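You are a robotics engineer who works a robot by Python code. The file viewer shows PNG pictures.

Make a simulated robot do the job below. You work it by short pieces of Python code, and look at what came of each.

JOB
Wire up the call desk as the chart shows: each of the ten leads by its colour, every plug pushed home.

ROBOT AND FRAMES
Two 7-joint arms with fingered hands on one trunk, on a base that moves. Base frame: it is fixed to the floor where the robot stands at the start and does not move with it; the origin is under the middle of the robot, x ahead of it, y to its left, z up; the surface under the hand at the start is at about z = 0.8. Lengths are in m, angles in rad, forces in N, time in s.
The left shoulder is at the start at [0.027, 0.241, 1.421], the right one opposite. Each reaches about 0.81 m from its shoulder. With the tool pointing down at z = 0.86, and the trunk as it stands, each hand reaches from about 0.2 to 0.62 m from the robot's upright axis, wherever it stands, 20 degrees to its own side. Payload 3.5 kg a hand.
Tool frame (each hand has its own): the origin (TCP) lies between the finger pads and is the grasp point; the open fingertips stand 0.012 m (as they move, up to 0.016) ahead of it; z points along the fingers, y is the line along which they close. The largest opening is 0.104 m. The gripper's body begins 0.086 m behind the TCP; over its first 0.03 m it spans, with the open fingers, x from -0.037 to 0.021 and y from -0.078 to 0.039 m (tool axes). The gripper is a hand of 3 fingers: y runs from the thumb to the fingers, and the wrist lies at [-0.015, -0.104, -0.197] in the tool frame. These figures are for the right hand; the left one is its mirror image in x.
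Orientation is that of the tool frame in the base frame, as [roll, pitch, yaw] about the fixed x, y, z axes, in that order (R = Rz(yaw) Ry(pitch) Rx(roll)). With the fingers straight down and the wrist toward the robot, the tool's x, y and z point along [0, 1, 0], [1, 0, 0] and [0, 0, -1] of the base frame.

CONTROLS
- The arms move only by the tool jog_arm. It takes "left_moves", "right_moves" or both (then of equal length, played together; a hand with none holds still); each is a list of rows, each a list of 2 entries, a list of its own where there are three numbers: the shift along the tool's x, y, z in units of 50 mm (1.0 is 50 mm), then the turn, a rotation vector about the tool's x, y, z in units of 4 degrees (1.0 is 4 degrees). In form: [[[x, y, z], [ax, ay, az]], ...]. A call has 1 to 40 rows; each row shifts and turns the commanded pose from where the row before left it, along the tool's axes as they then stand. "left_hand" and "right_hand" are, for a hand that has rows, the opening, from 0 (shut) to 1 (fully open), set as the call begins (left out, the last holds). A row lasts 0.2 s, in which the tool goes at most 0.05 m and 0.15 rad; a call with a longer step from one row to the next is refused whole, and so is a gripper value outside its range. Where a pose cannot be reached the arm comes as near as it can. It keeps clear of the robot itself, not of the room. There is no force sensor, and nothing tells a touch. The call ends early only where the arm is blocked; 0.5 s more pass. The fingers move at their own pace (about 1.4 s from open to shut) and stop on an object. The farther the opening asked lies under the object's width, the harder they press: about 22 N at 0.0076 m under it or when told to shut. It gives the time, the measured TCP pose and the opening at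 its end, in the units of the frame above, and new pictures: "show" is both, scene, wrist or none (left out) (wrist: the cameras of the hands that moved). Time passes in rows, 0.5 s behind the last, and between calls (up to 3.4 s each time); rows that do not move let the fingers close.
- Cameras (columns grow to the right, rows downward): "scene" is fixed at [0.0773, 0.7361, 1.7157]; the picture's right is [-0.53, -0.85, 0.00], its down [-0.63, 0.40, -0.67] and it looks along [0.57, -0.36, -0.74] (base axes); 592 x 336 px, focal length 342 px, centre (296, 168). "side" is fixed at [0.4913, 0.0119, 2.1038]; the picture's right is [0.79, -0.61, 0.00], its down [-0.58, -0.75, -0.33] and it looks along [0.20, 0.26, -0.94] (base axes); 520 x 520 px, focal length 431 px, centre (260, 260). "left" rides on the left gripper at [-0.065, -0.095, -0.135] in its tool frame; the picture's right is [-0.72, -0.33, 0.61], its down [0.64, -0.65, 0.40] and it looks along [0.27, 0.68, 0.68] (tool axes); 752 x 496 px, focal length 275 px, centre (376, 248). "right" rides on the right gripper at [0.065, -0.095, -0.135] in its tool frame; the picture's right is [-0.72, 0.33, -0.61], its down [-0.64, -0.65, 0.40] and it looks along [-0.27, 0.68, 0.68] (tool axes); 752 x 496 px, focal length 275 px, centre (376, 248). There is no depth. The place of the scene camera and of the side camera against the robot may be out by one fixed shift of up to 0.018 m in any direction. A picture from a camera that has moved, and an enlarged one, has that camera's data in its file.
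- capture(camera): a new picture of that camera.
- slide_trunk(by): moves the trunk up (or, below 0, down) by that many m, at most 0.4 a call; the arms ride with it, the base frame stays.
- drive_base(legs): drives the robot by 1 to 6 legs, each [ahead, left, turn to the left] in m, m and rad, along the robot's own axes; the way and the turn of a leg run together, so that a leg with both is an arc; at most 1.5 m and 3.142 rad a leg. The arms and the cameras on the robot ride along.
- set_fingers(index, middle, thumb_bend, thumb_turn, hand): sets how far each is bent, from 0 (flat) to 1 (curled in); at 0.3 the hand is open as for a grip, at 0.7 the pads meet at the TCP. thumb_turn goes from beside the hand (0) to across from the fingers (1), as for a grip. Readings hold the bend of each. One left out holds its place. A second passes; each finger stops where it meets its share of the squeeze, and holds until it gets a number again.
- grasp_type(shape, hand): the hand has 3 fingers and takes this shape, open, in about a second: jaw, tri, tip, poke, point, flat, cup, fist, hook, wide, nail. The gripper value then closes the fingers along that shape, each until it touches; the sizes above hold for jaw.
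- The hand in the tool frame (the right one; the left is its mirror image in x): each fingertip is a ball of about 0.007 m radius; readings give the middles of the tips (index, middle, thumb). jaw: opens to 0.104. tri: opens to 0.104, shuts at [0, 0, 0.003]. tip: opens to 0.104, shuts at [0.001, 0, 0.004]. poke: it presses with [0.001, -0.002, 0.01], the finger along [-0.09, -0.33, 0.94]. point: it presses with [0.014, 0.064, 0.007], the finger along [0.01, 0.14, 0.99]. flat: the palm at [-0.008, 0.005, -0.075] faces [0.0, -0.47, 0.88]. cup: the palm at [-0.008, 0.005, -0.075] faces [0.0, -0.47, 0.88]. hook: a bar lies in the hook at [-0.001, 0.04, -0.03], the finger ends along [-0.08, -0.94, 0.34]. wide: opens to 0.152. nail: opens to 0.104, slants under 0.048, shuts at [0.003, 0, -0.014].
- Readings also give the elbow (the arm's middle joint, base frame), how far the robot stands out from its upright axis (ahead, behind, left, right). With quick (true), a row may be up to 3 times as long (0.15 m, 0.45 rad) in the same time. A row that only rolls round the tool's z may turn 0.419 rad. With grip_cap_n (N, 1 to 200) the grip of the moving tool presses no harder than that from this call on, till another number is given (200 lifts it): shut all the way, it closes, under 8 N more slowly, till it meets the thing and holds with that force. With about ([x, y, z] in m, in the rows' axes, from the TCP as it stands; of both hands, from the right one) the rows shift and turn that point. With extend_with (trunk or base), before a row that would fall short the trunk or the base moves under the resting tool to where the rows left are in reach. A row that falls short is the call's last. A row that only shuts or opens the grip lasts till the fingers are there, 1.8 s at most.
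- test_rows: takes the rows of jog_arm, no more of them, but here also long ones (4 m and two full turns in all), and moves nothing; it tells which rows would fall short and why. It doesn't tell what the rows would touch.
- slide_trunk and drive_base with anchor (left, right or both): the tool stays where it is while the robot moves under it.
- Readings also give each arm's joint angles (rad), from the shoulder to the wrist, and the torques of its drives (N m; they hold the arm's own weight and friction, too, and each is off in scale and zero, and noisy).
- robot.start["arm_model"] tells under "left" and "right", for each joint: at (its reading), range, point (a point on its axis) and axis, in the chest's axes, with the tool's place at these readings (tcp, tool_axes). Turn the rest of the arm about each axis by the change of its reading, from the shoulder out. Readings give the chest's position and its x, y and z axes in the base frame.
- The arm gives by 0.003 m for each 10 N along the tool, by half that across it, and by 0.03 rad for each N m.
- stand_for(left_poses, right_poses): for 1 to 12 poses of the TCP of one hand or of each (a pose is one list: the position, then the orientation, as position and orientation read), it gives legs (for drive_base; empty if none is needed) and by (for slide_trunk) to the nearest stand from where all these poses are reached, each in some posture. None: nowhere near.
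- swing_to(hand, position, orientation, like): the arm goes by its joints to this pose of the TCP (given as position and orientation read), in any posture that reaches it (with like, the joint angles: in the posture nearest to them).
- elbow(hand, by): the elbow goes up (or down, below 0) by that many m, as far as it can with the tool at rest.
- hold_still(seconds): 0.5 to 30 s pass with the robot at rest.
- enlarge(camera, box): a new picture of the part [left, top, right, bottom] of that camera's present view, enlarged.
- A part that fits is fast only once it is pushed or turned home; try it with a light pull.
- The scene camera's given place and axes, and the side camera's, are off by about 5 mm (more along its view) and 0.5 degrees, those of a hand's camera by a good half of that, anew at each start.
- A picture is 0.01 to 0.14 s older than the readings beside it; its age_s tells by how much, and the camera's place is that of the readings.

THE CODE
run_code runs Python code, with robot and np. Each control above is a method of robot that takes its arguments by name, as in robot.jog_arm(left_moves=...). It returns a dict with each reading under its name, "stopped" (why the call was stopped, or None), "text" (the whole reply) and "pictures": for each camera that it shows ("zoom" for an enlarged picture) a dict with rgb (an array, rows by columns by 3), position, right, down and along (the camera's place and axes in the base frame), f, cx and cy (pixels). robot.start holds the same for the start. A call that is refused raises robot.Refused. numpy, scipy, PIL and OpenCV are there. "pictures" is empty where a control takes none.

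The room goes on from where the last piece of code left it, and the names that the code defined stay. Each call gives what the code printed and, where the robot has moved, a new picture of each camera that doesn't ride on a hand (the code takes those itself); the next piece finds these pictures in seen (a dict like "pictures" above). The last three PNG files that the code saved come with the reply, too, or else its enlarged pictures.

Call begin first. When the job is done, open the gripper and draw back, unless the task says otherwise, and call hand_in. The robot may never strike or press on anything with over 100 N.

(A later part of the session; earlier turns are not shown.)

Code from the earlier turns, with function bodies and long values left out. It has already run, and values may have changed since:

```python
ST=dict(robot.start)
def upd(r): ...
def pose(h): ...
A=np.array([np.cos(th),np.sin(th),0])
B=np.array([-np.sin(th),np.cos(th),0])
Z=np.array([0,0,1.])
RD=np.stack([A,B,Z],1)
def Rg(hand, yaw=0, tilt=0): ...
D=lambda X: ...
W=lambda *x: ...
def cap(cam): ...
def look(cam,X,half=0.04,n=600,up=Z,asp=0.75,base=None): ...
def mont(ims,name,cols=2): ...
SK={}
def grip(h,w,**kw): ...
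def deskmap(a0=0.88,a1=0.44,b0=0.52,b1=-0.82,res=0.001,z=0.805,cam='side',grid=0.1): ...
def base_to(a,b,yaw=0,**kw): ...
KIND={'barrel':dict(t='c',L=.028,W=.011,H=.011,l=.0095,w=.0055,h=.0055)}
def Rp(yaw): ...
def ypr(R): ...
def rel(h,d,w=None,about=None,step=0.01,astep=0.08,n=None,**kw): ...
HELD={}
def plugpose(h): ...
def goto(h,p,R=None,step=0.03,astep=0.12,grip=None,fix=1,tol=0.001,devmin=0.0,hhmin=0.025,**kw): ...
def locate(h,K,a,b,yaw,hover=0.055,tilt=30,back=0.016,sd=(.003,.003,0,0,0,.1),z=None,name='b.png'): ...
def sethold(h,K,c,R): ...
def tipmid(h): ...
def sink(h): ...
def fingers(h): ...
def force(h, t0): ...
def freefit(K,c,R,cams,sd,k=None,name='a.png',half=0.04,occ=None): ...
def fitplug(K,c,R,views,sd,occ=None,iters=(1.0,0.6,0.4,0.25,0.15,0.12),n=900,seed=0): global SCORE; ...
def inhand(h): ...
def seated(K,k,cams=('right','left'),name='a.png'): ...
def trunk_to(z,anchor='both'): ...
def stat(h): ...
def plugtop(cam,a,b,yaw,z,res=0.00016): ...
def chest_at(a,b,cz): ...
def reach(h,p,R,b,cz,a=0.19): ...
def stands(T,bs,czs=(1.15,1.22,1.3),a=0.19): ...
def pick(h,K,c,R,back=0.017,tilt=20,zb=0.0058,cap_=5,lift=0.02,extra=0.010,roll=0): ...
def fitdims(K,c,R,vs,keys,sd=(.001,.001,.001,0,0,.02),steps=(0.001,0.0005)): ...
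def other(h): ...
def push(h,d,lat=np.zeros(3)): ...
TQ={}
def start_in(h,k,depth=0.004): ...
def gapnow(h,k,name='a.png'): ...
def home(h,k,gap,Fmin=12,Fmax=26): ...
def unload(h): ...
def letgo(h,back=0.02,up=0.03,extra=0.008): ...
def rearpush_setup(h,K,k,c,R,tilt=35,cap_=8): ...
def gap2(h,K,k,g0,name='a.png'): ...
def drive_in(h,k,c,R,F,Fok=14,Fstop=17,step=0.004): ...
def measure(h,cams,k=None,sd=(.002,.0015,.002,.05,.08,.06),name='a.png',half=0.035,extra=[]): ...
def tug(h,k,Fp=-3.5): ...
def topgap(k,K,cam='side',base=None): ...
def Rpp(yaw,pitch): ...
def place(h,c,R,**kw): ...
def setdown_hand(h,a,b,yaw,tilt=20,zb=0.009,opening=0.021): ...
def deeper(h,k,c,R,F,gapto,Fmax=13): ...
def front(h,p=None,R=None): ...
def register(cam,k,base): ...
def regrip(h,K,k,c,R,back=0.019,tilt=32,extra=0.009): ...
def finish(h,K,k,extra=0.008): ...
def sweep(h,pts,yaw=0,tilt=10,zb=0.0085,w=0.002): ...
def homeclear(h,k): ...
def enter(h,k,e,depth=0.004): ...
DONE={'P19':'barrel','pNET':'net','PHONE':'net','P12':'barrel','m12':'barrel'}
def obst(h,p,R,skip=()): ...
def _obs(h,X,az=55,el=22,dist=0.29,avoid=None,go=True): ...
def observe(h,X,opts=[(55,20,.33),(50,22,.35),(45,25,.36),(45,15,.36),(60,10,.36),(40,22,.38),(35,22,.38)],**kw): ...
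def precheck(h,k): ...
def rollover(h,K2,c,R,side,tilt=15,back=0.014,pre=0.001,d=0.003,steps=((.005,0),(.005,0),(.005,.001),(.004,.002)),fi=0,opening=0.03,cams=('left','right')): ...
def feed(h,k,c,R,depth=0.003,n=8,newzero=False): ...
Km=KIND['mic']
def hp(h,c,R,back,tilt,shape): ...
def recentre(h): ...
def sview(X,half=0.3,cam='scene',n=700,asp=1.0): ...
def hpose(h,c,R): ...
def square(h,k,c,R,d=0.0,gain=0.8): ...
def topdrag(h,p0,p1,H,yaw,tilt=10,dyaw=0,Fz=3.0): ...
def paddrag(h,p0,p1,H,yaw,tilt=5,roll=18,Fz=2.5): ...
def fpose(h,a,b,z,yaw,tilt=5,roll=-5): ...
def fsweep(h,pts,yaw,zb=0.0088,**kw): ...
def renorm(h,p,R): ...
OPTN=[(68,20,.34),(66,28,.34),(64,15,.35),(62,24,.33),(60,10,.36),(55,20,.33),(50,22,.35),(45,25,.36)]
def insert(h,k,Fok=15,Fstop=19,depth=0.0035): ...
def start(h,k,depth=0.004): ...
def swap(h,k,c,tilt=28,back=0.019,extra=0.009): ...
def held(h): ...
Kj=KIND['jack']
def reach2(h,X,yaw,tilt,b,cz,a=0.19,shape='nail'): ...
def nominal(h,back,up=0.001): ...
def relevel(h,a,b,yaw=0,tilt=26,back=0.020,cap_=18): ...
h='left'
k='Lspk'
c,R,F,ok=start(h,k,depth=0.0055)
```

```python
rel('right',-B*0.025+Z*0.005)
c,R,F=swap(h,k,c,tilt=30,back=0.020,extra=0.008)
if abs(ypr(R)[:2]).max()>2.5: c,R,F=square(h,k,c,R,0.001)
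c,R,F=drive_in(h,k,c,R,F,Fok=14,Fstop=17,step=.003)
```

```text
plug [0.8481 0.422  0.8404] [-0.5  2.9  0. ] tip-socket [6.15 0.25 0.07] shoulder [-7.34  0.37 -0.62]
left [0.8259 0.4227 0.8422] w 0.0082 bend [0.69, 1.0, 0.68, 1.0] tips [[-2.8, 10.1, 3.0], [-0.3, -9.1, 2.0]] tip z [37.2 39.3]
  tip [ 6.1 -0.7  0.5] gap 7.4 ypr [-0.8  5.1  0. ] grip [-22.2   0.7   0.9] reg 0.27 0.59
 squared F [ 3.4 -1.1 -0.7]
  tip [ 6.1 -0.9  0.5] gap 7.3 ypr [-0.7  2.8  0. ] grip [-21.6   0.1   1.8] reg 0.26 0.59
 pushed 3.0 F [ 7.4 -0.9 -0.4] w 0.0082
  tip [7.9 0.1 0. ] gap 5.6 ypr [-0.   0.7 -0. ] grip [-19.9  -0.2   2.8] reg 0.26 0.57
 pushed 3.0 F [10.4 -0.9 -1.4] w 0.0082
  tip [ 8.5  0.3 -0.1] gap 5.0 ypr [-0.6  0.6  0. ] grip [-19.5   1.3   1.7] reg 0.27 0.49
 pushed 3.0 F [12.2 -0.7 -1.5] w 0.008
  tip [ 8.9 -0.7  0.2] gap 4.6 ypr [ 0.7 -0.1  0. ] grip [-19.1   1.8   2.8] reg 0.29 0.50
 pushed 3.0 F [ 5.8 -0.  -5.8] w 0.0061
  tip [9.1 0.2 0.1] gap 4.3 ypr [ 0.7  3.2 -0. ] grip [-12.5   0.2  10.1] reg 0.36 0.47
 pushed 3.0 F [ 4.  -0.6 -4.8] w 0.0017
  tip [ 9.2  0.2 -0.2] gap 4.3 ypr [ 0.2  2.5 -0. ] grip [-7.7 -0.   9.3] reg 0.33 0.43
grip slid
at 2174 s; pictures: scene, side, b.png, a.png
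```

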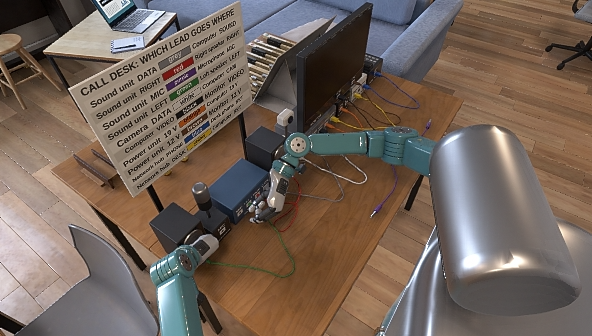

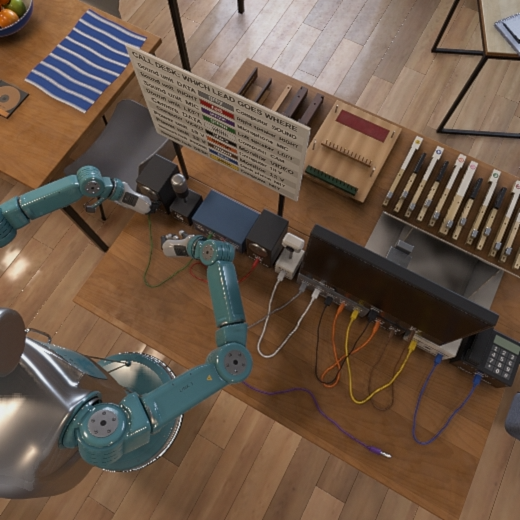

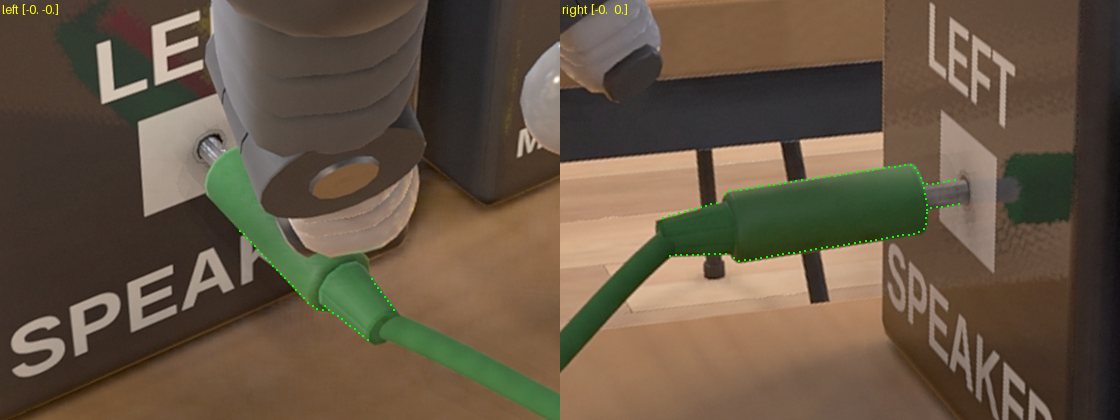

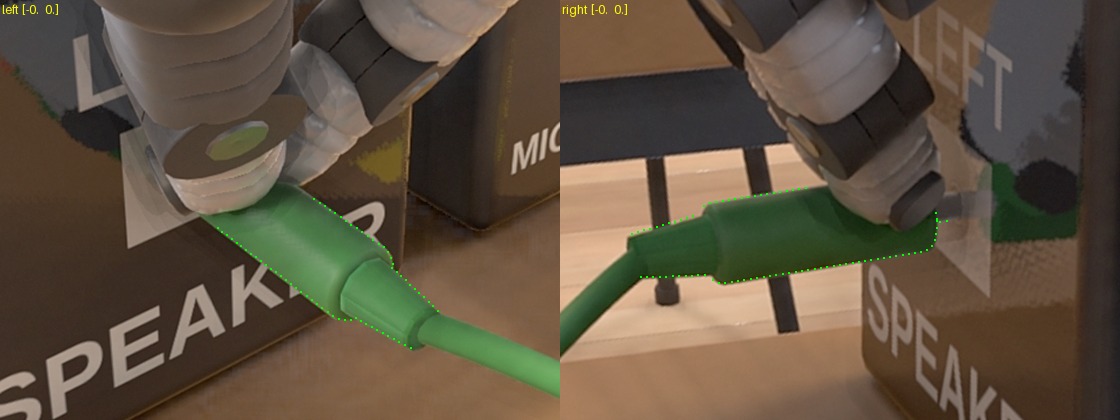

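```python
grip(h,0.019,grip_cap_n=6);rel(h,-A*0.02+Z*0.015,step=0.008)
c,R=freefit(Kj,c,RD,[h,'right'],(.002,.001,.001,0,.06,.05),k,occ=fingers(h),name='b.png')
c,R,F=regrip(h,Kj,k,c-Z*0.001,R,back=0.020,tilt=30,extra=0.008)
print(sink(h))
if sink(h)[0][2]<0.8: c,R,F=drive_in(h,k,c,R,F,Fok=14,Fstop=17,step=.003)
```

```text
plug [0.8511 0.4218 0.8407] [ 0.   1.8 -0. ] tip-socket [9.15 0.14 0.07] shoulder [-4.34  0.14 -0.35]
left [0.8311 0.4224 0.8412] w 0.0043 bend [0.7, 1.0, 0.67, 1.0] tips [[-2.6, 7.5, 4.4], [0.0, -10.7, 2.1]] tip z [35.1 38.4]
  tip [ 9.  -0.6  0.3] gap 4.5 ypr [-1.7  0.5  0. ] grip [-19.3   2.   -3.3] reg 0.27 0.58
(array([-19.3,   2. ,  -3.3]), np.float64(18.5))
 pushed 3.0 F [-0.7  1.1  2.3] w 0.0042
  tip [ 8.9 -0.4  0.3] gap 4.6 ypr [-1.4  0.2  0. ] grip [-19.2   2.2  -2.8] reg 0.27 0.57
 pushed 3.0 F [5.  1.2 1.5] w 0.0042
  tip [ 9.  -0.3  0.2] gap 4.5 ypr [-1.4  1.1  0. ] grip [-18.9   0.9  -3.7] reg 0.25 0.57
 pushed 3.0 F [11.6  0.3  0.9] w 0.0043
  tip [ 9.3 -0.2  0.3] gap 4.2 ypr [ 0.2  1.9 -0. ] grip [-17.9   2.3  -3.1] reg 0.25 0.55
 pushed 3.0 F [5.9 2.4 8.6] w 0.0043
  tip [11.4  0.2 -0.4] gap 2.1 ypr [ 0.6 -2.9  0. ] grip [-15.4   1.3  -8. ] reg 0.23 0.42
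 pushed 3.0 F [8.  1.9 8.6] w 0.0042
  tip [11.2 -0.3 -0.3] gap 2.2 ypr [-0.  -3.2 -0. ] grip [-14.6   2.1 -11.4] reg 0.23 0.42
 pushed 3.0 F [10.7  1.6  9.1] w 0.0034
  tip [11.2 -0.4 -0.2] gap 2.3 ypr [ 0.1 -3.2  0. ] grip [-12.7   1.4 -13.7] reg 0.23 0.38
 pushed 3.0 F [11.1  2.2  9.2] w 0.0032
  tip [11.4  0.  -0.3] gap 2.1 ypr [-0.1 -3.  -0. ] grip [ -9.9   2.2 -14.4] reg 0.21 0.32
grip slid
at 2186 s; pictures: scene, side, b.png, a.png
```

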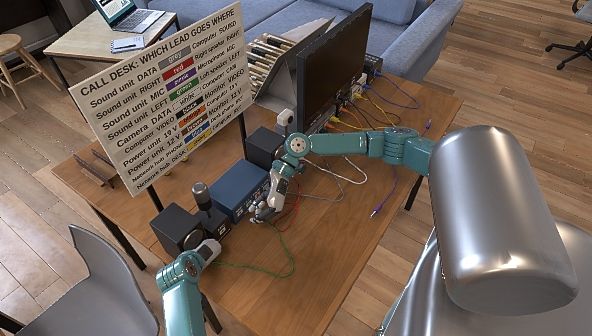

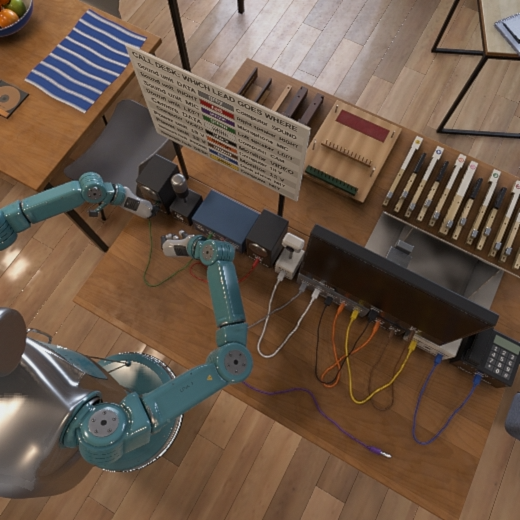

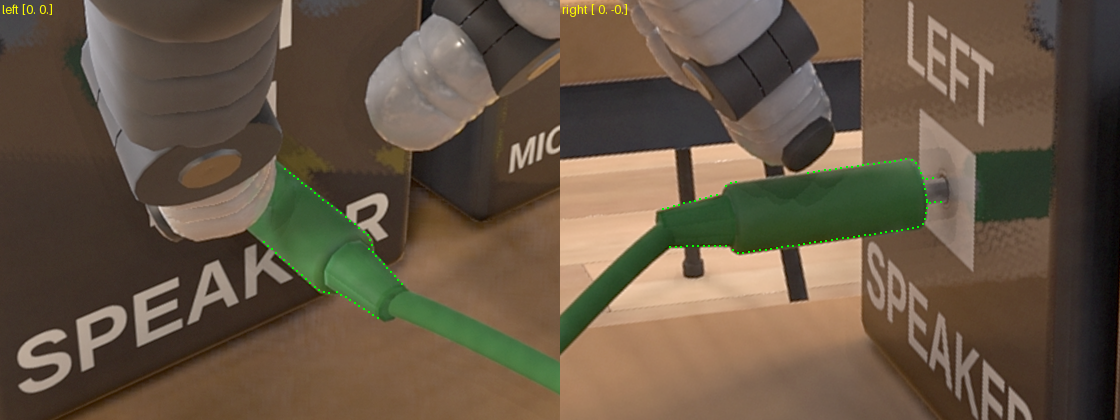

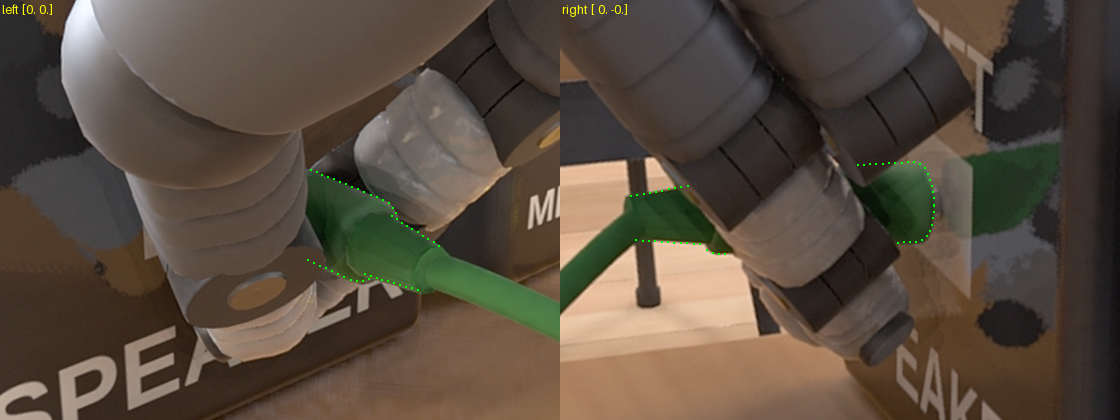

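```python
grip(h,0.021,grip_cap_n=6);rel(h,-A*0.012+Z*0.004,step=0.005);rel(h,-A*0.005+Z*0.028,step=0.008)
c,R=freefit(Kj,c,RD,[h,'right'],(.002,.001,.001,0,.06,.05),k,occ=fingers(h),name='b.png')
def regrip2(h,K,k,c,R,back=0.019,tilt=30,extra=0.007,dz=-0.0005):
    Rh=Rg(h,0,tilt);g=c-R[:,0]*back+Z*dz;p=g-Rh@tipmid(h)
    goto(h,p+Z*0.02-A*0.008,Rh,grip=(K['W']+extra)/0.104,grip_cap_n=8,fix=0,step=0.012)
    goto(h,p,Rh,step=0.006,fix=0)
    for i in range(3):   # set the height by the plug as the hand's own camera sees it
        c,R=freefit(K,c,R,[h,other(h)],(.0007,.0005,.0005,.01 if K['t']=='b' else 0,.02,.02),k,occ=fingers(h),name=None)
        v=look(h,c-R[:,0]*.012,0.03,560);ch,_=fitplug(K,c,R,[v],(.0001,.002,.002,0,0,0),fingers(h))
        e=D(c-R[:,0]*back+Z*dz-(pose(h)[0]+pose(h)[1]@tipmid(h)));print(' e',(e*1e3).round(1),'own cam',(D(ch-c)*1e3).round(1))
        if abs(e[2])<0.0007 and abs(e[1])<0.001: break
        rel(h,(RD@e)*0.7)
    TQ[h]=np.array(ST[h+'_joint torques'])
    grip(h,0,grip_cap_n=8);grip(h,0,grip_cap_n=18);stat(h);sethold(h,K,c,R);HELD[h].update(tilt=tilt,roll=0)
    c,R,vs=measure(h,[h,other(h)],k,sd=(.0015,.001,.001,.015,.04,.04),name='a.png')
    return c,R,force(h,TQ[h])
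c,R,F=regrip2(h,Kj,k,c,R);print(F)
```

```text
plug [0.8534 0.4219 0.8411] [ 0.1 -1.   0. ] tip-socket [11.48  0.31 -0.13] shoulder [-2.02  0.29  0.1 ]
plug [0.8532 0.4215 0.8413] [-0.4 -0.7 -0. ] tip-socket [11.3  -0.29  0.14] shoulder [-2.2  -0.19  0.29]
 e [-0.6 -1.6 -0.4] own cam [-0.1 -3.2 -3.5]
plug [0.8531 0.4212 0.8412] [-1.3 -0.8 -0. ] tip-socket [11.15 -0.73 -0.06] shoulder [-2.35 -0.42  0.14]
 e [ 0.1 -0.2 -2.3] own cam [-0.1 -1.9 -2.6]
plug [0.853  0.4209 0.8412] [-1.5 -0.8 -0. ] tip-socket [11.06 -1.09 -0.03] shoulder [-2.44 -0.74  0.16]
 e [ 0.1  0.  -0.9] own cam [ 0.   0.8 -0.3]
left [0.8319 0.421  0.8419] w 0.006 bend [0.69, 0.99, 0.66, 1.0] tips [[-1.3, 8.3, 3.1], [-0.1, -11.3, 2.4]] tip z [37.5 38.8]
  tip [11.2 -1.   0.3] gap 2.3 ypr [-1.   0.6 -0. ] grip [-20.5   1.2  -1.9] reg 0.33 0.52
[-3.2  0.8  0.9]
at 2195 s; pictures: scene, side, b.png, a.png
```

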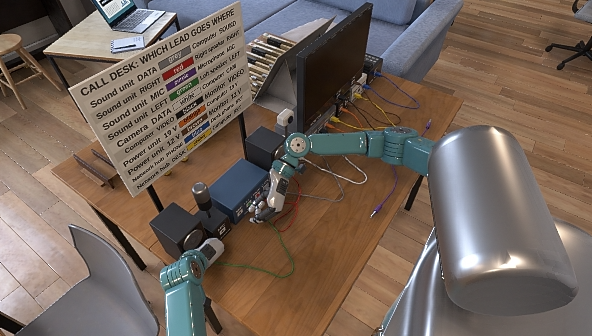

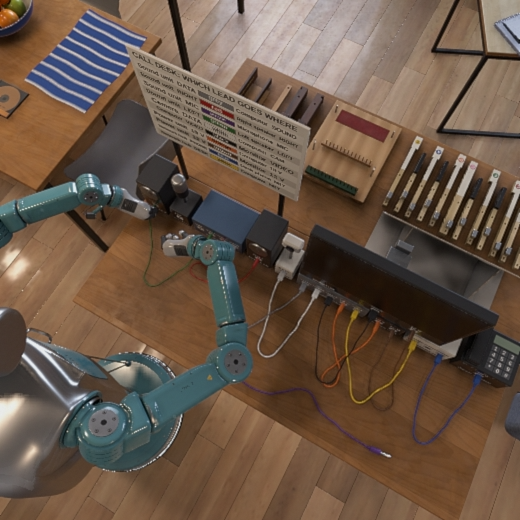

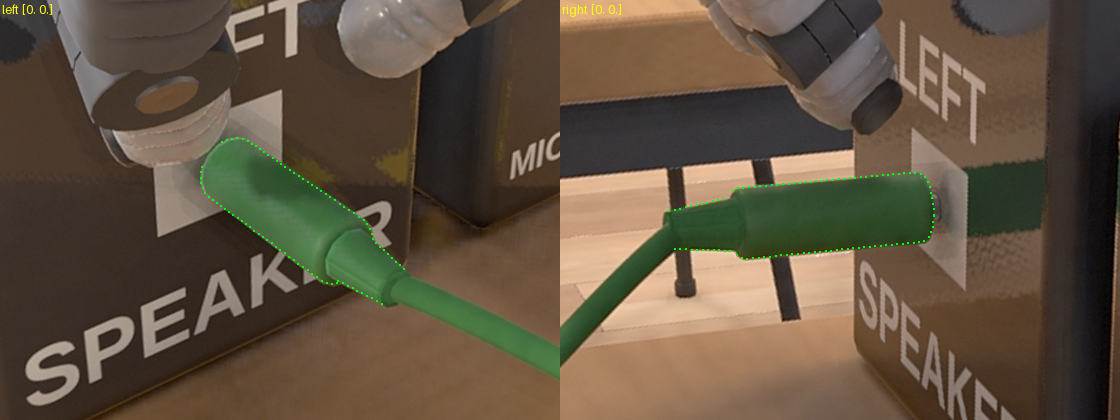

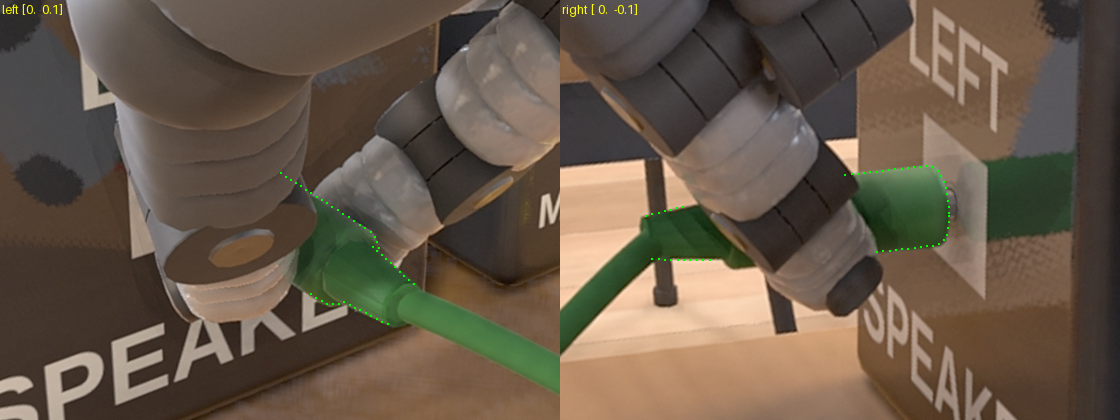

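```python
rel(h,Z*0.0005)
c,R,F=drive_in(h,k,c,R,F,Fok=14,Fstop=16,step=.003)
```

```text
pushed 3.0 F [6.2 0.1 0.4] w 0.0056
  tip [11.2 -0.3  0.1] gap 2.3 ypr [ 0.2  0.4 -0. ] grip [-18.4   0.8  -1.7] reg 0.32 0.49
 pushed 3.0 F [ 9.3 -0.1  0.3] w 0.0056
  tip [11.5 -0.1  0.1] gap 2.0 ypr [ 1.4 -0.3  0. ] grip [-18.4   1.5   0.2] reg 0.33 0.48
 pushed 3.0 F [10.7  0.2 -0.4] w 0.0056
  tip [13.6 -0.5  0.4] gap -0.1 ypr [ 0.4  1.6 -0. ] grip [-17.6  -0.1  -0.9] reg 0.32 0.45
 pushed 3.0 F [15.2  0.9 -1.3] w 0.0056
  tip [13.7 -0.5  0.4] gap -0.2 ypr [-0.2  1.5  0. ] grip [-17.2   0.6  -1.7] reg 0.31 0.48
at 2199 s; pictures: scene, side, a.png
```

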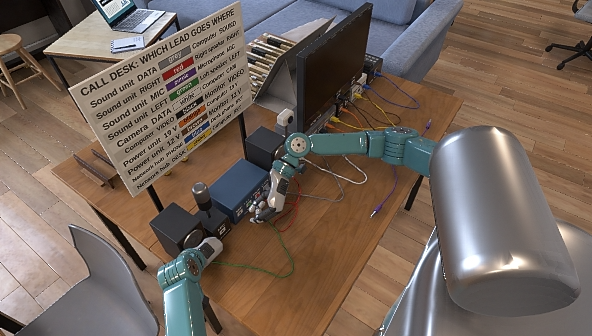

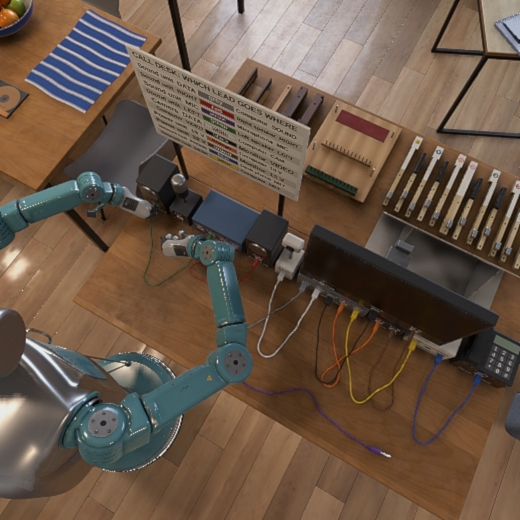

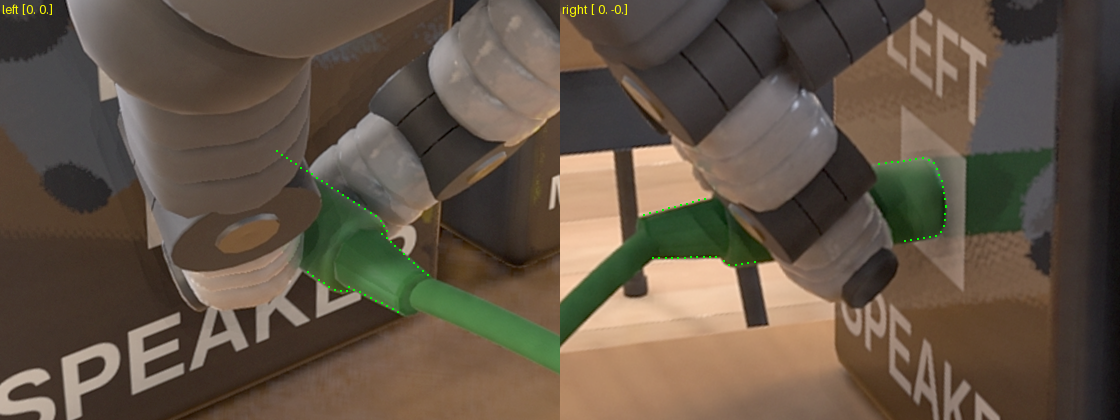

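```python
push(h,0.001);letgo(h,back=0.035,up=0.045,extra=0.008);c,R=seated(Kj,k);DONE['Lspk']='jack'
goto(h,W(0.68,0.46,0.98),Rg('left',10,24),fix=0)
goto('right',W(0.62,0.08,1.02),Rg('right',10,25),fix=0)
trunk_to(1.29)
base_to(0.14,-0.14)
goto(h,W(0.55,0.12,0.97),Rg('left',40,24),fix=0)
base=cap('side');mont([topgap(x,KIND[DONE[x]],base=base) for x in('Lspk','suLEFT','suRIGHT','Rspk')],'b.png',4)
deskmap(0.88,0.44,0.50,-0.60,res=0.0009,grid=0.1).save('c.png')
```

```text
pushed 1.0 F [16.9 -0.2 -1.8] w 0.0056
plug [0.8558 0.422  0.8409] [ 0.3 -0.4  0. ] tip-socket [ 2.53  0.31 -0.16] shoulder [ 0.43  0.3  -0.15]
chest [0.2273 0.3097 1.2907]
base at [ 0.1404 -0.1518] 0.7
at 2215 s; pictures: scene, side, a.png, b.png, c.png
```

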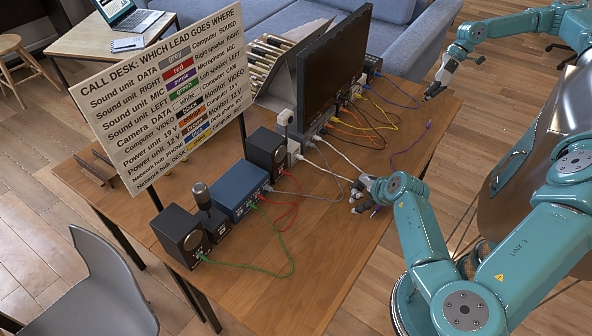

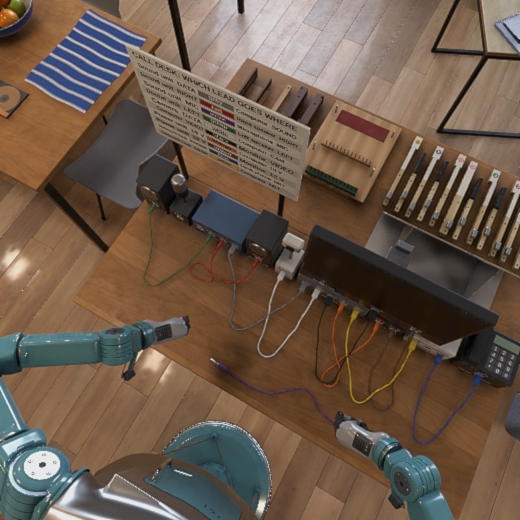

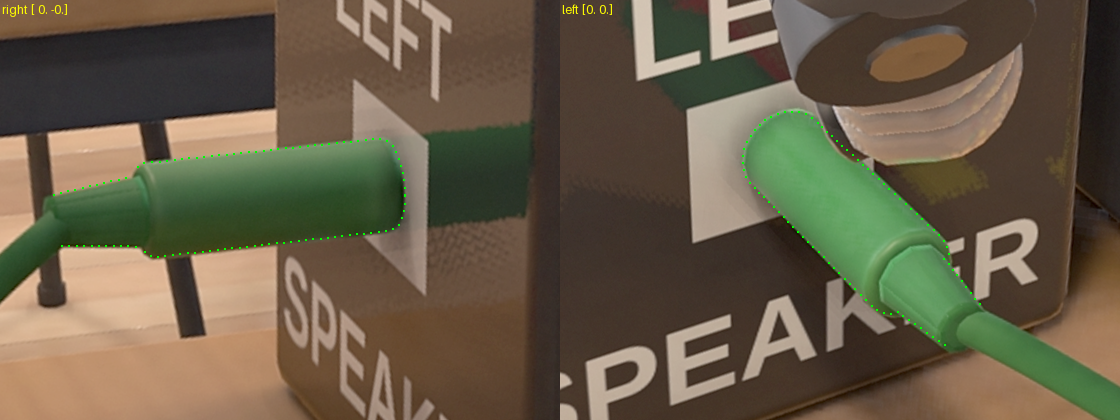

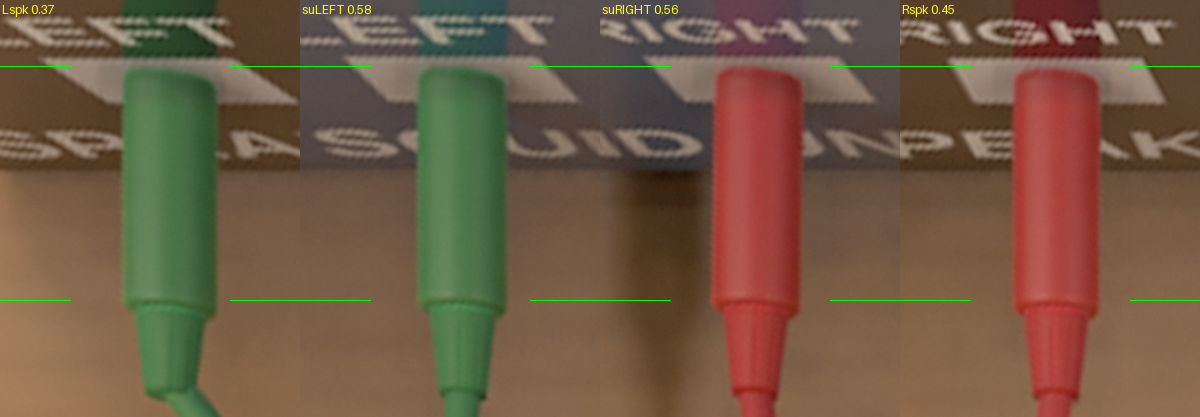

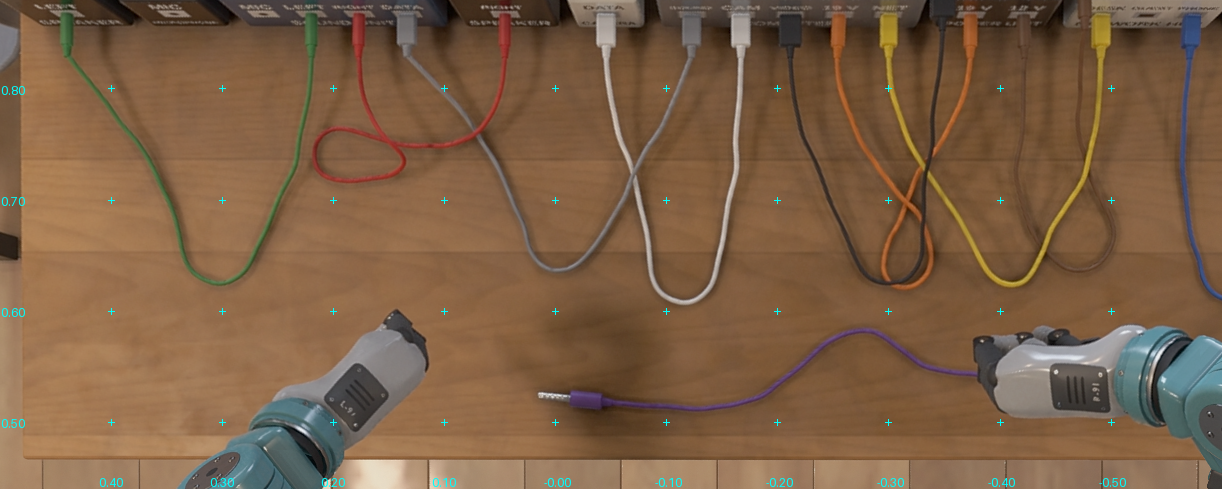

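```python
h='left';k='mic'
upd(robot.grasp_type(shape='nail',hand=h));grip(h,0.026,grip_cap_n=5)
c,R,im=locate(h,Km,0.522,-0.014,83,tilt=26,back=0.02)
pick(h,Km,c,R,back=0.019,tilt=26,zb=0.0062,cap_=5,lift=0.012,extra=0.009);HELD[h]['roll']=0
grip(h,0,grip_cap_n=18);held(h);nominal(h,0.019,0.001)
place(h,W(0.535,0.10,0.825),Rp(88),step=0.012,fix=0);held(h)
base_to(0.14,0.02);held(h)
base_to(0.14,0.17);held(h);print(D(plugpose(h)[0]))
deskmap(0.88,0.44,0.50,-0.30,res=0.0008,grid=0.1).save('c.png')
```

```text
located [ 0.5215 -0.0122  0.808 ] [84.3 -0.  -0. ] shift [-0.5  1.8 -0. ]
down F [-0.5 -0.9 -3.3]
left [ 0.5209 -0.0215  0.7956] w 0.0241 bend [0.72, 0.93, 0.5, 1.0] tips [[-1.7, 18.9, -14.2], [-1.5, -20.0, -15.3]] tip z [6.6 7.8]
left [ 0.5204 -0.0212  0.809 ] w 0.0096 bend [0.74, 0.97, 0.5, 1.0] tips [[-3.3, 10.9, -14.1], [-2.3, -14.1, -15.3]] tip z [19.3 20.8]
base at [0.1358 0.0204] 0.5
base at [0.1385 0.1733] 0.3
[0.542  0.4195 0.824 ]
at 2232 s; pictures: scene, side, b.png, c.png
```

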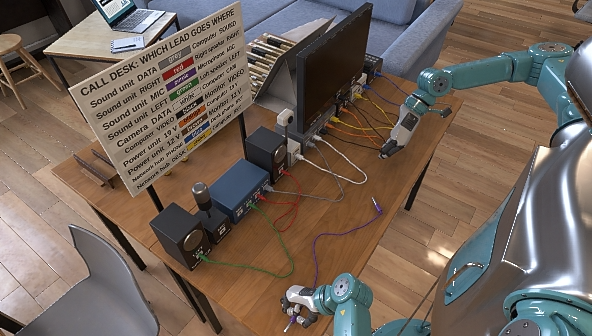

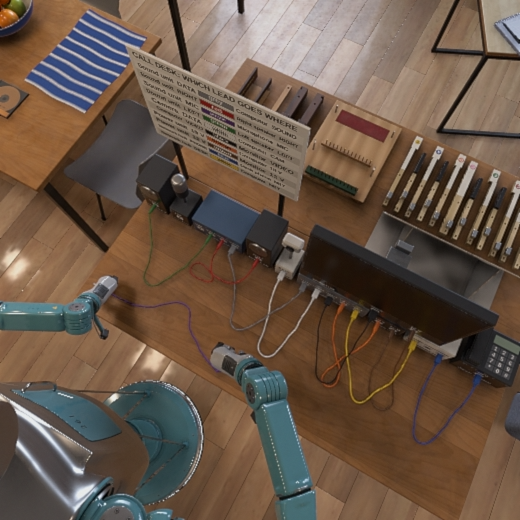

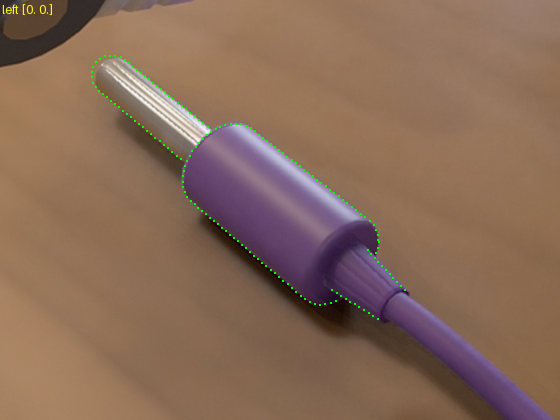

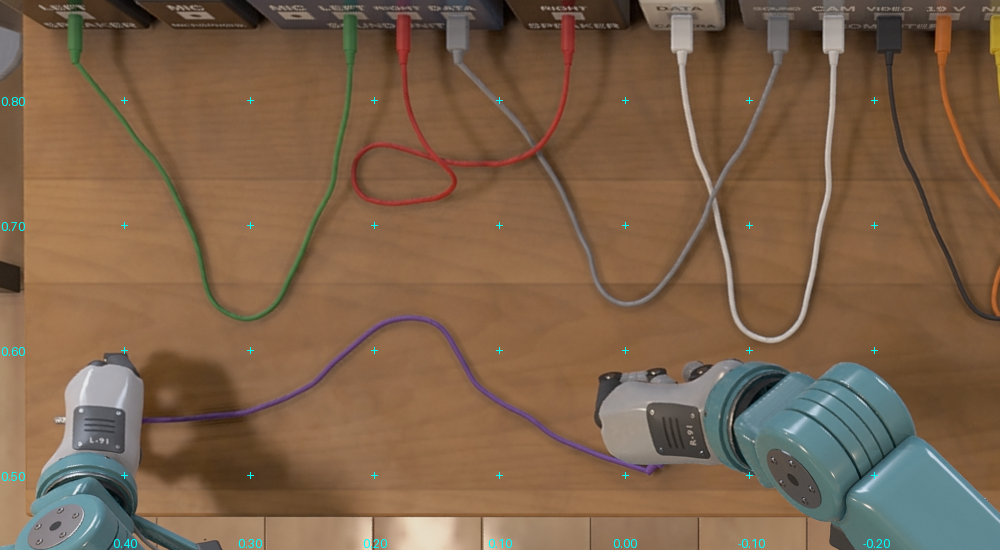

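```python
for a,b,z,y in[(0.60,0.41,0.86,65),(0.69,0.37,0.87,35)]:
    place(h,W(a,b,z),Rp(y),step=0.012,fix=0);held(h)
base_to(0.20,0.22,anchor='left');held(h)
place(h,W(0.76,0.34,0.86),Rp(10),step=0.012,fix=0);held(h)
trunk_to(1.19)
place(h,W(0.795,0.328,0.845),Rp(0),step=0.01,fix=0);held(h)
observe('right',SK[k],opts=OPTN)
c,R,vs=measure(h,[h,'right'],None,sd=(.002,.002,.002,.06,.15,.12));print(homeclear(h,k));print(np.round(ST[h+'_joint angles'],2))
```

```text
base at [0.2005 0.2235] 0.4
chest [0.2518 0.2197 1.192 ]
  plug [0.792  0.3288 0.8475] ypr [ 2.9  6.5 -0.2] grip (array([-16.3,   0.1,  -0.9]), np.float64(25.1))
[ 1. -1.  8.  6.  0.  1. 11. 22. 31.]
[ 1.38  0.62 -1.62  1.44  1.58 -0.55 -1.04]
at 2246 s; pictures: scene, side, a.png
```

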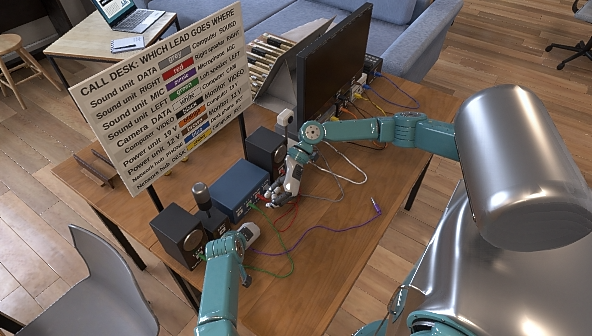

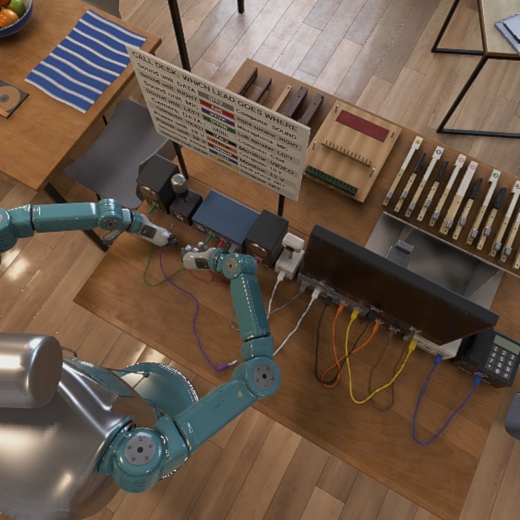

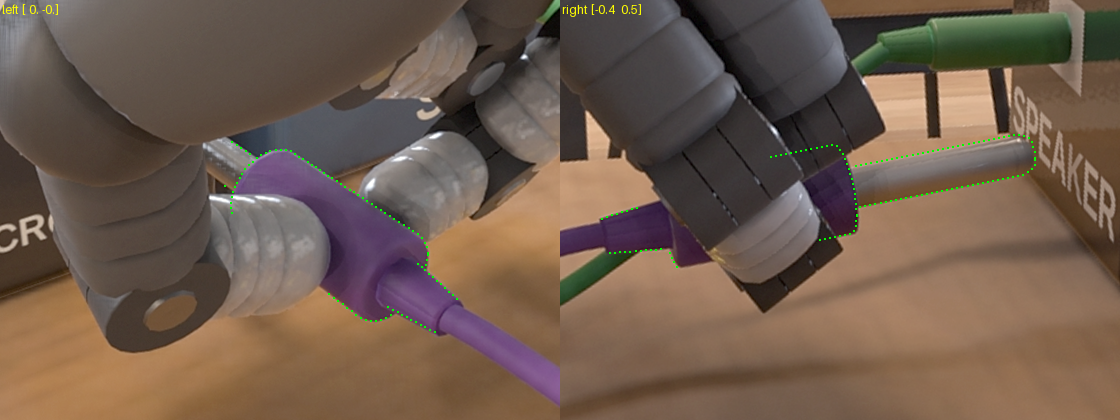

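```python
trunk_to(1.16);precheck(h,k)
c,R,F,ok=start(h,k,depth=0.006)
if ok: c,R,F=deeper(h,k,c,R,F,0.012,Fmax=9)
```

```text
chest [0.2619 0.2191 1.1606]
elbow 0.86 err 0.000 margin 0.71 front -1.0 hands 0.069 obst 0.041
  tip [-4.4 -3.6 -2.5] gap 34.4 ypr [-2.4  0.2 -0.3] grip [-17.2   1.3   1.3] reg 0.11 0.46
  tip [-1.9  0.6 -0. ] gap 31.9 ypr [ 0.1 -0.4 -0. ] grip [-17.1  -0.3   1.5] reg 0.11 0.45
  tip [-2.   0.7 -0. ] gap 32.0 ypr [ 0.3 -0.4 -0. ] grip [-17.1   0.1   1.6] reg 0.11 0.45
  tip [-1.6 -0.4 -0. ] gap 31.6 ypr [ 0.  -0.3 -0. ] grip [-16.4   0.3   1.6] reg 0.11 0.45
 pushed 2.5 F [-0.1 -0.4 -0.4] w 0.0089
  tip [ 1.4  1.  -0.2] gap 28.6 ypr [ 1.4 -0.2 -0. ] grip [-16.3  -0.4   0.5] reg 0.00 0.44
 pushed 2.5 F [-0.4 -0.2  0.2] w 0.0089
  tip [ 4.1  0.9 -0.1] gap 25.9 ypr [ 1.8 -1.1 -0. ] grip [-17.7  -0.6   2. ] reg 0.11 0.42
 pushed 1.9 F [-0.3 -0.2 -0.3] w 0.0089
  tip [ 5.6  1.5 -0.5] gap 24.3 ypr [ 2.1 -1.   0. ] grip [-17.8  -1.2   2.9] reg 0.00 0.42
True
 pushed 8.0 F [2.9 0.  1. ] w 0.0087
  tip [11.8  1.5 -0.5] gap 18.2 ypr [ 1.9  0.4 -0. ] grip [-17.4  -2.2   1.1] reg 0.00 0.42
 pushed 4.0 F [2.5 0.1 0.6] w 0.0082
  tip [15.2  0.   0. ] gap 14.8 ypr [ 1.2 -0.1  0. ] grip [-16.8   0.4   0.6] reg 0.11 0.38
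 pushed 3.8 F [ 4.7 -0.2  1.3] w 0.0082
  tip [18.6  0.4 -0.2] gap 11.3 ypr [ 1.  -0.6  0. ] grip [-17.8   0.2   1.6] reg 0.00 0.35
at 2258 s; pictures: scene, side, b.png, a.png
```

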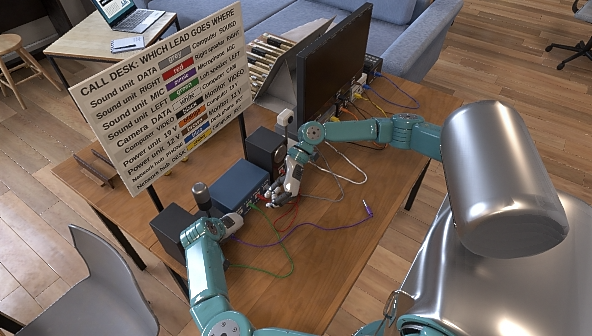

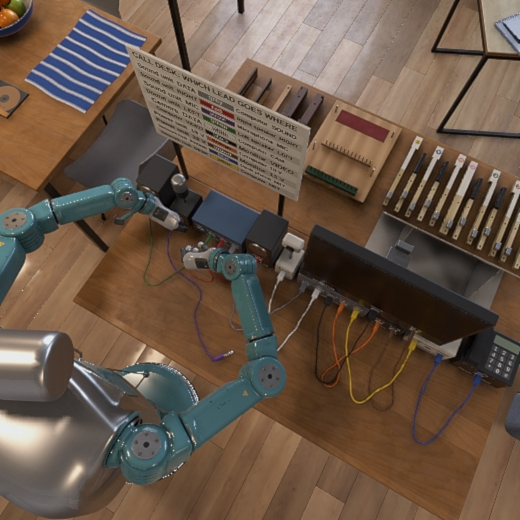

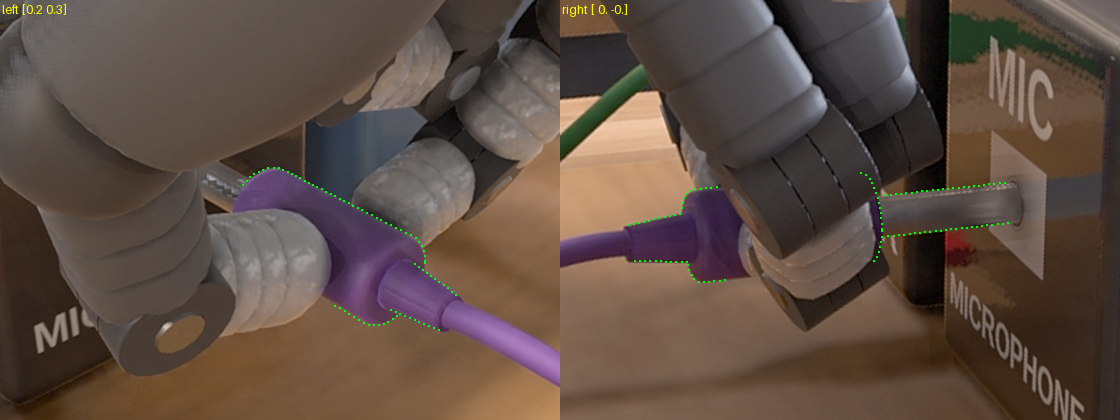

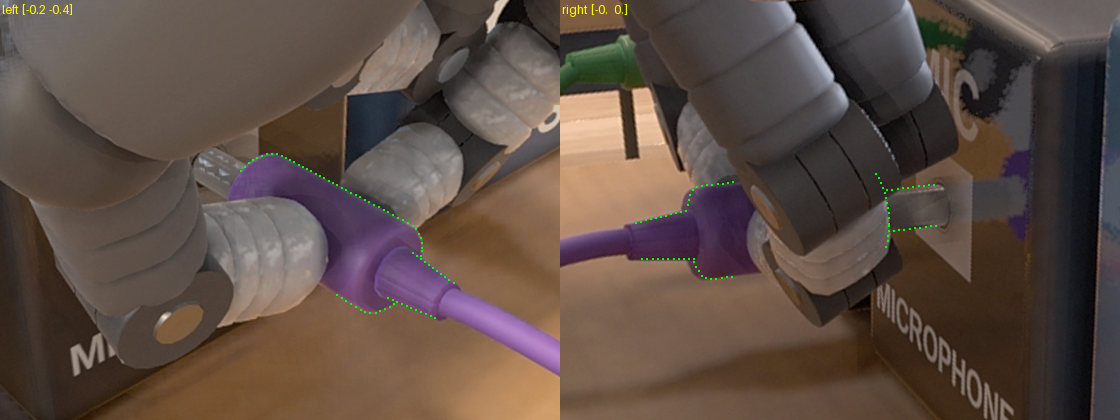

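```python
rel('right',-B*0.025+Z*0.005)
c,R,F=swap(h,k,c,tilt=30,back=0.020,extra=0.008)
if abs(ypr(R)[:2]).max()>2.5: c,R,F=square(h,k,c,R,0.001)
if abs(sink(h)[0][2]+0.8)<2.0: c,R,F=drive_in(h,k,c,R,F,Fok=15,Fstop=18,step=.003)
```

```text
plug [0.8431 0.3282 0.8408] [ 0.7  0.1 -0. ] tip-socket [17.76  0.26 -0.12] shoulder [-12.23  -0.1   -0.19]
left [0.8233 0.3271 0.8437] w 0.0067 bend [0.67, 1.0, 0.66, 1.0] tips [[-1.2, 9.1, 3.6], [0.0, -12.3, 3.2]] tip z [38.9 40. ]
  tip [17.7  0.1 -0.1] gap 12.3 ypr [ 0.7  0.3 -0. ] grip [-18.5   0.8  -0.2] reg 0.17 0.43
 pushed 8.0 F [8.3 1.  0.6] w 0.0068
  tip [19.7  0.  -0.4] gap 10.3 ypr [ 0.6  0.3 -0. ] grip [-19.2   0.9   0.3] reg 0.22 0.55
 pushed 3.0 F [11.4  1.2  1. ] w 0.0068
  tip [20.8 -0.2 -0.3] gap 9.2 ypr [ 0. -0.  0.] grip [-18.5   0.5   1.1] reg 0.22 0.56
 pushed 3.0 F [10.9 -0.1 -0.7] w 0.0068
  tip [24.8 -0.2 -0.4] gap 5.2 ypr [ 0.2 -0.2  0. ] grip [-19.1   1.9   0.4] reg 0.24 0.56
 pushed 3.0 F [9.9 1.4 0.4] w 0.0068
  tip [28.3  0.6 -0.6] gap 1.7 ypr [-0.  -0.8 -0. ] grip [-18.7  -0.4   0.8] reg 0.23 0.56
 pushed 3.0 F [10.3  0.8  0.4] w 0.0068
  tip [30.5  0.2 -0.4] gap -0.5 ypr [ 0.7 -0.5  0. ] grip [-17.7   2.3   1. ] reg 0.25 0.55
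 pushed 3.0 F [15.   2.2 -0.3] w 0.0068
  tip [30.8  0.4 -0.3] gap -0.8 ypr [-0.2 -0.1 -0. ] grip [-19.1   0.6   0.5] reg 0.23 0.56
at 2278 s; pictures: scene, side, b.png, a.png
```

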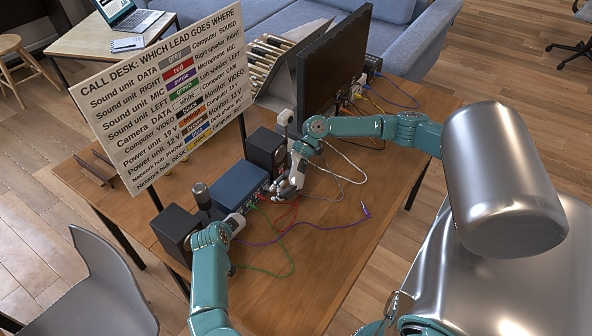

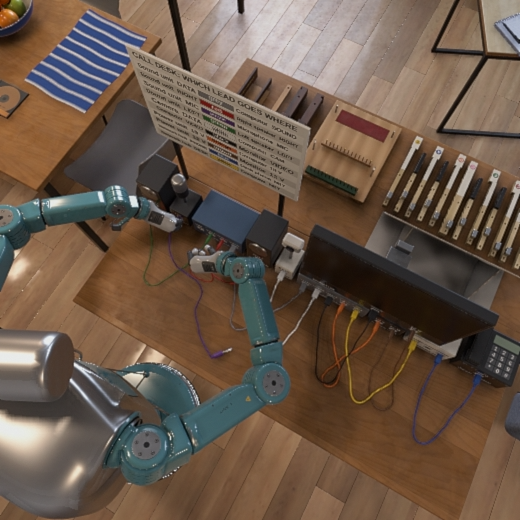

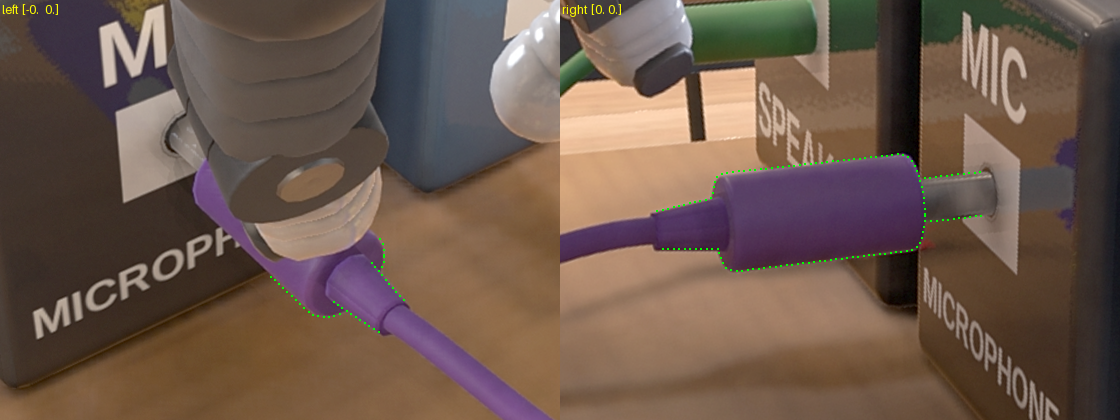

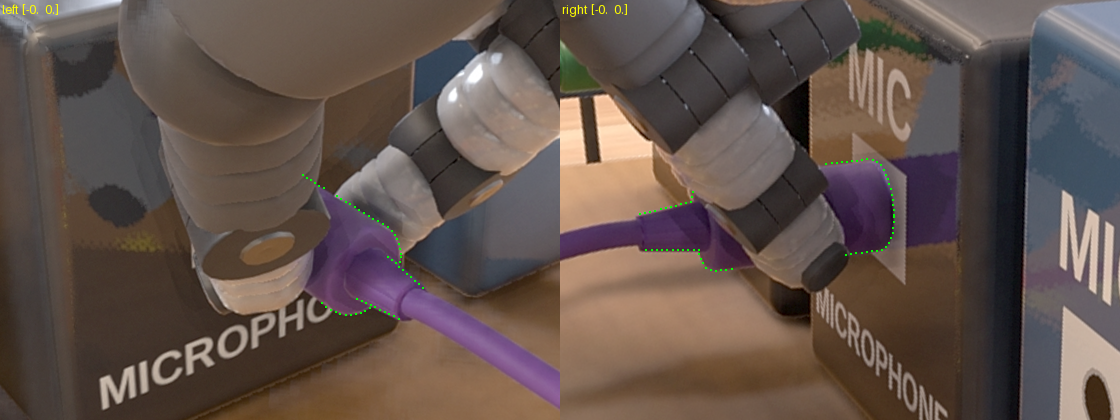

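```python
c,R=finish(h,Km,k);DONE['mic']='mic'
goto(h,W(0.68,0.34,0.98),Rg('left',0,24),fix=0)
goto('right',W(0.62,-0.14,1.02),Rg('right',10,25),fix=0)
trunk_to(1.26)
topgap(k,Km).save('b.png')
deskmap(0.88,0.44,0.45,-0.15,res=0.0006,grid=0.05).save('c.png')
```

```text
pushed 1.5 F [15.6  2.1  0.4] w 0.0064
plug [0.856  0.3283 0.8412] [-0.7  0.6  0. ] tip-socket [ 2.75 -0.1   0.18] shoulder [ 0.65 -0.08  0.15]
chest [0.2345 0.2199 1.2591]
at 2290 s; pictures: scene, side, a.png, b.png, c.png
```

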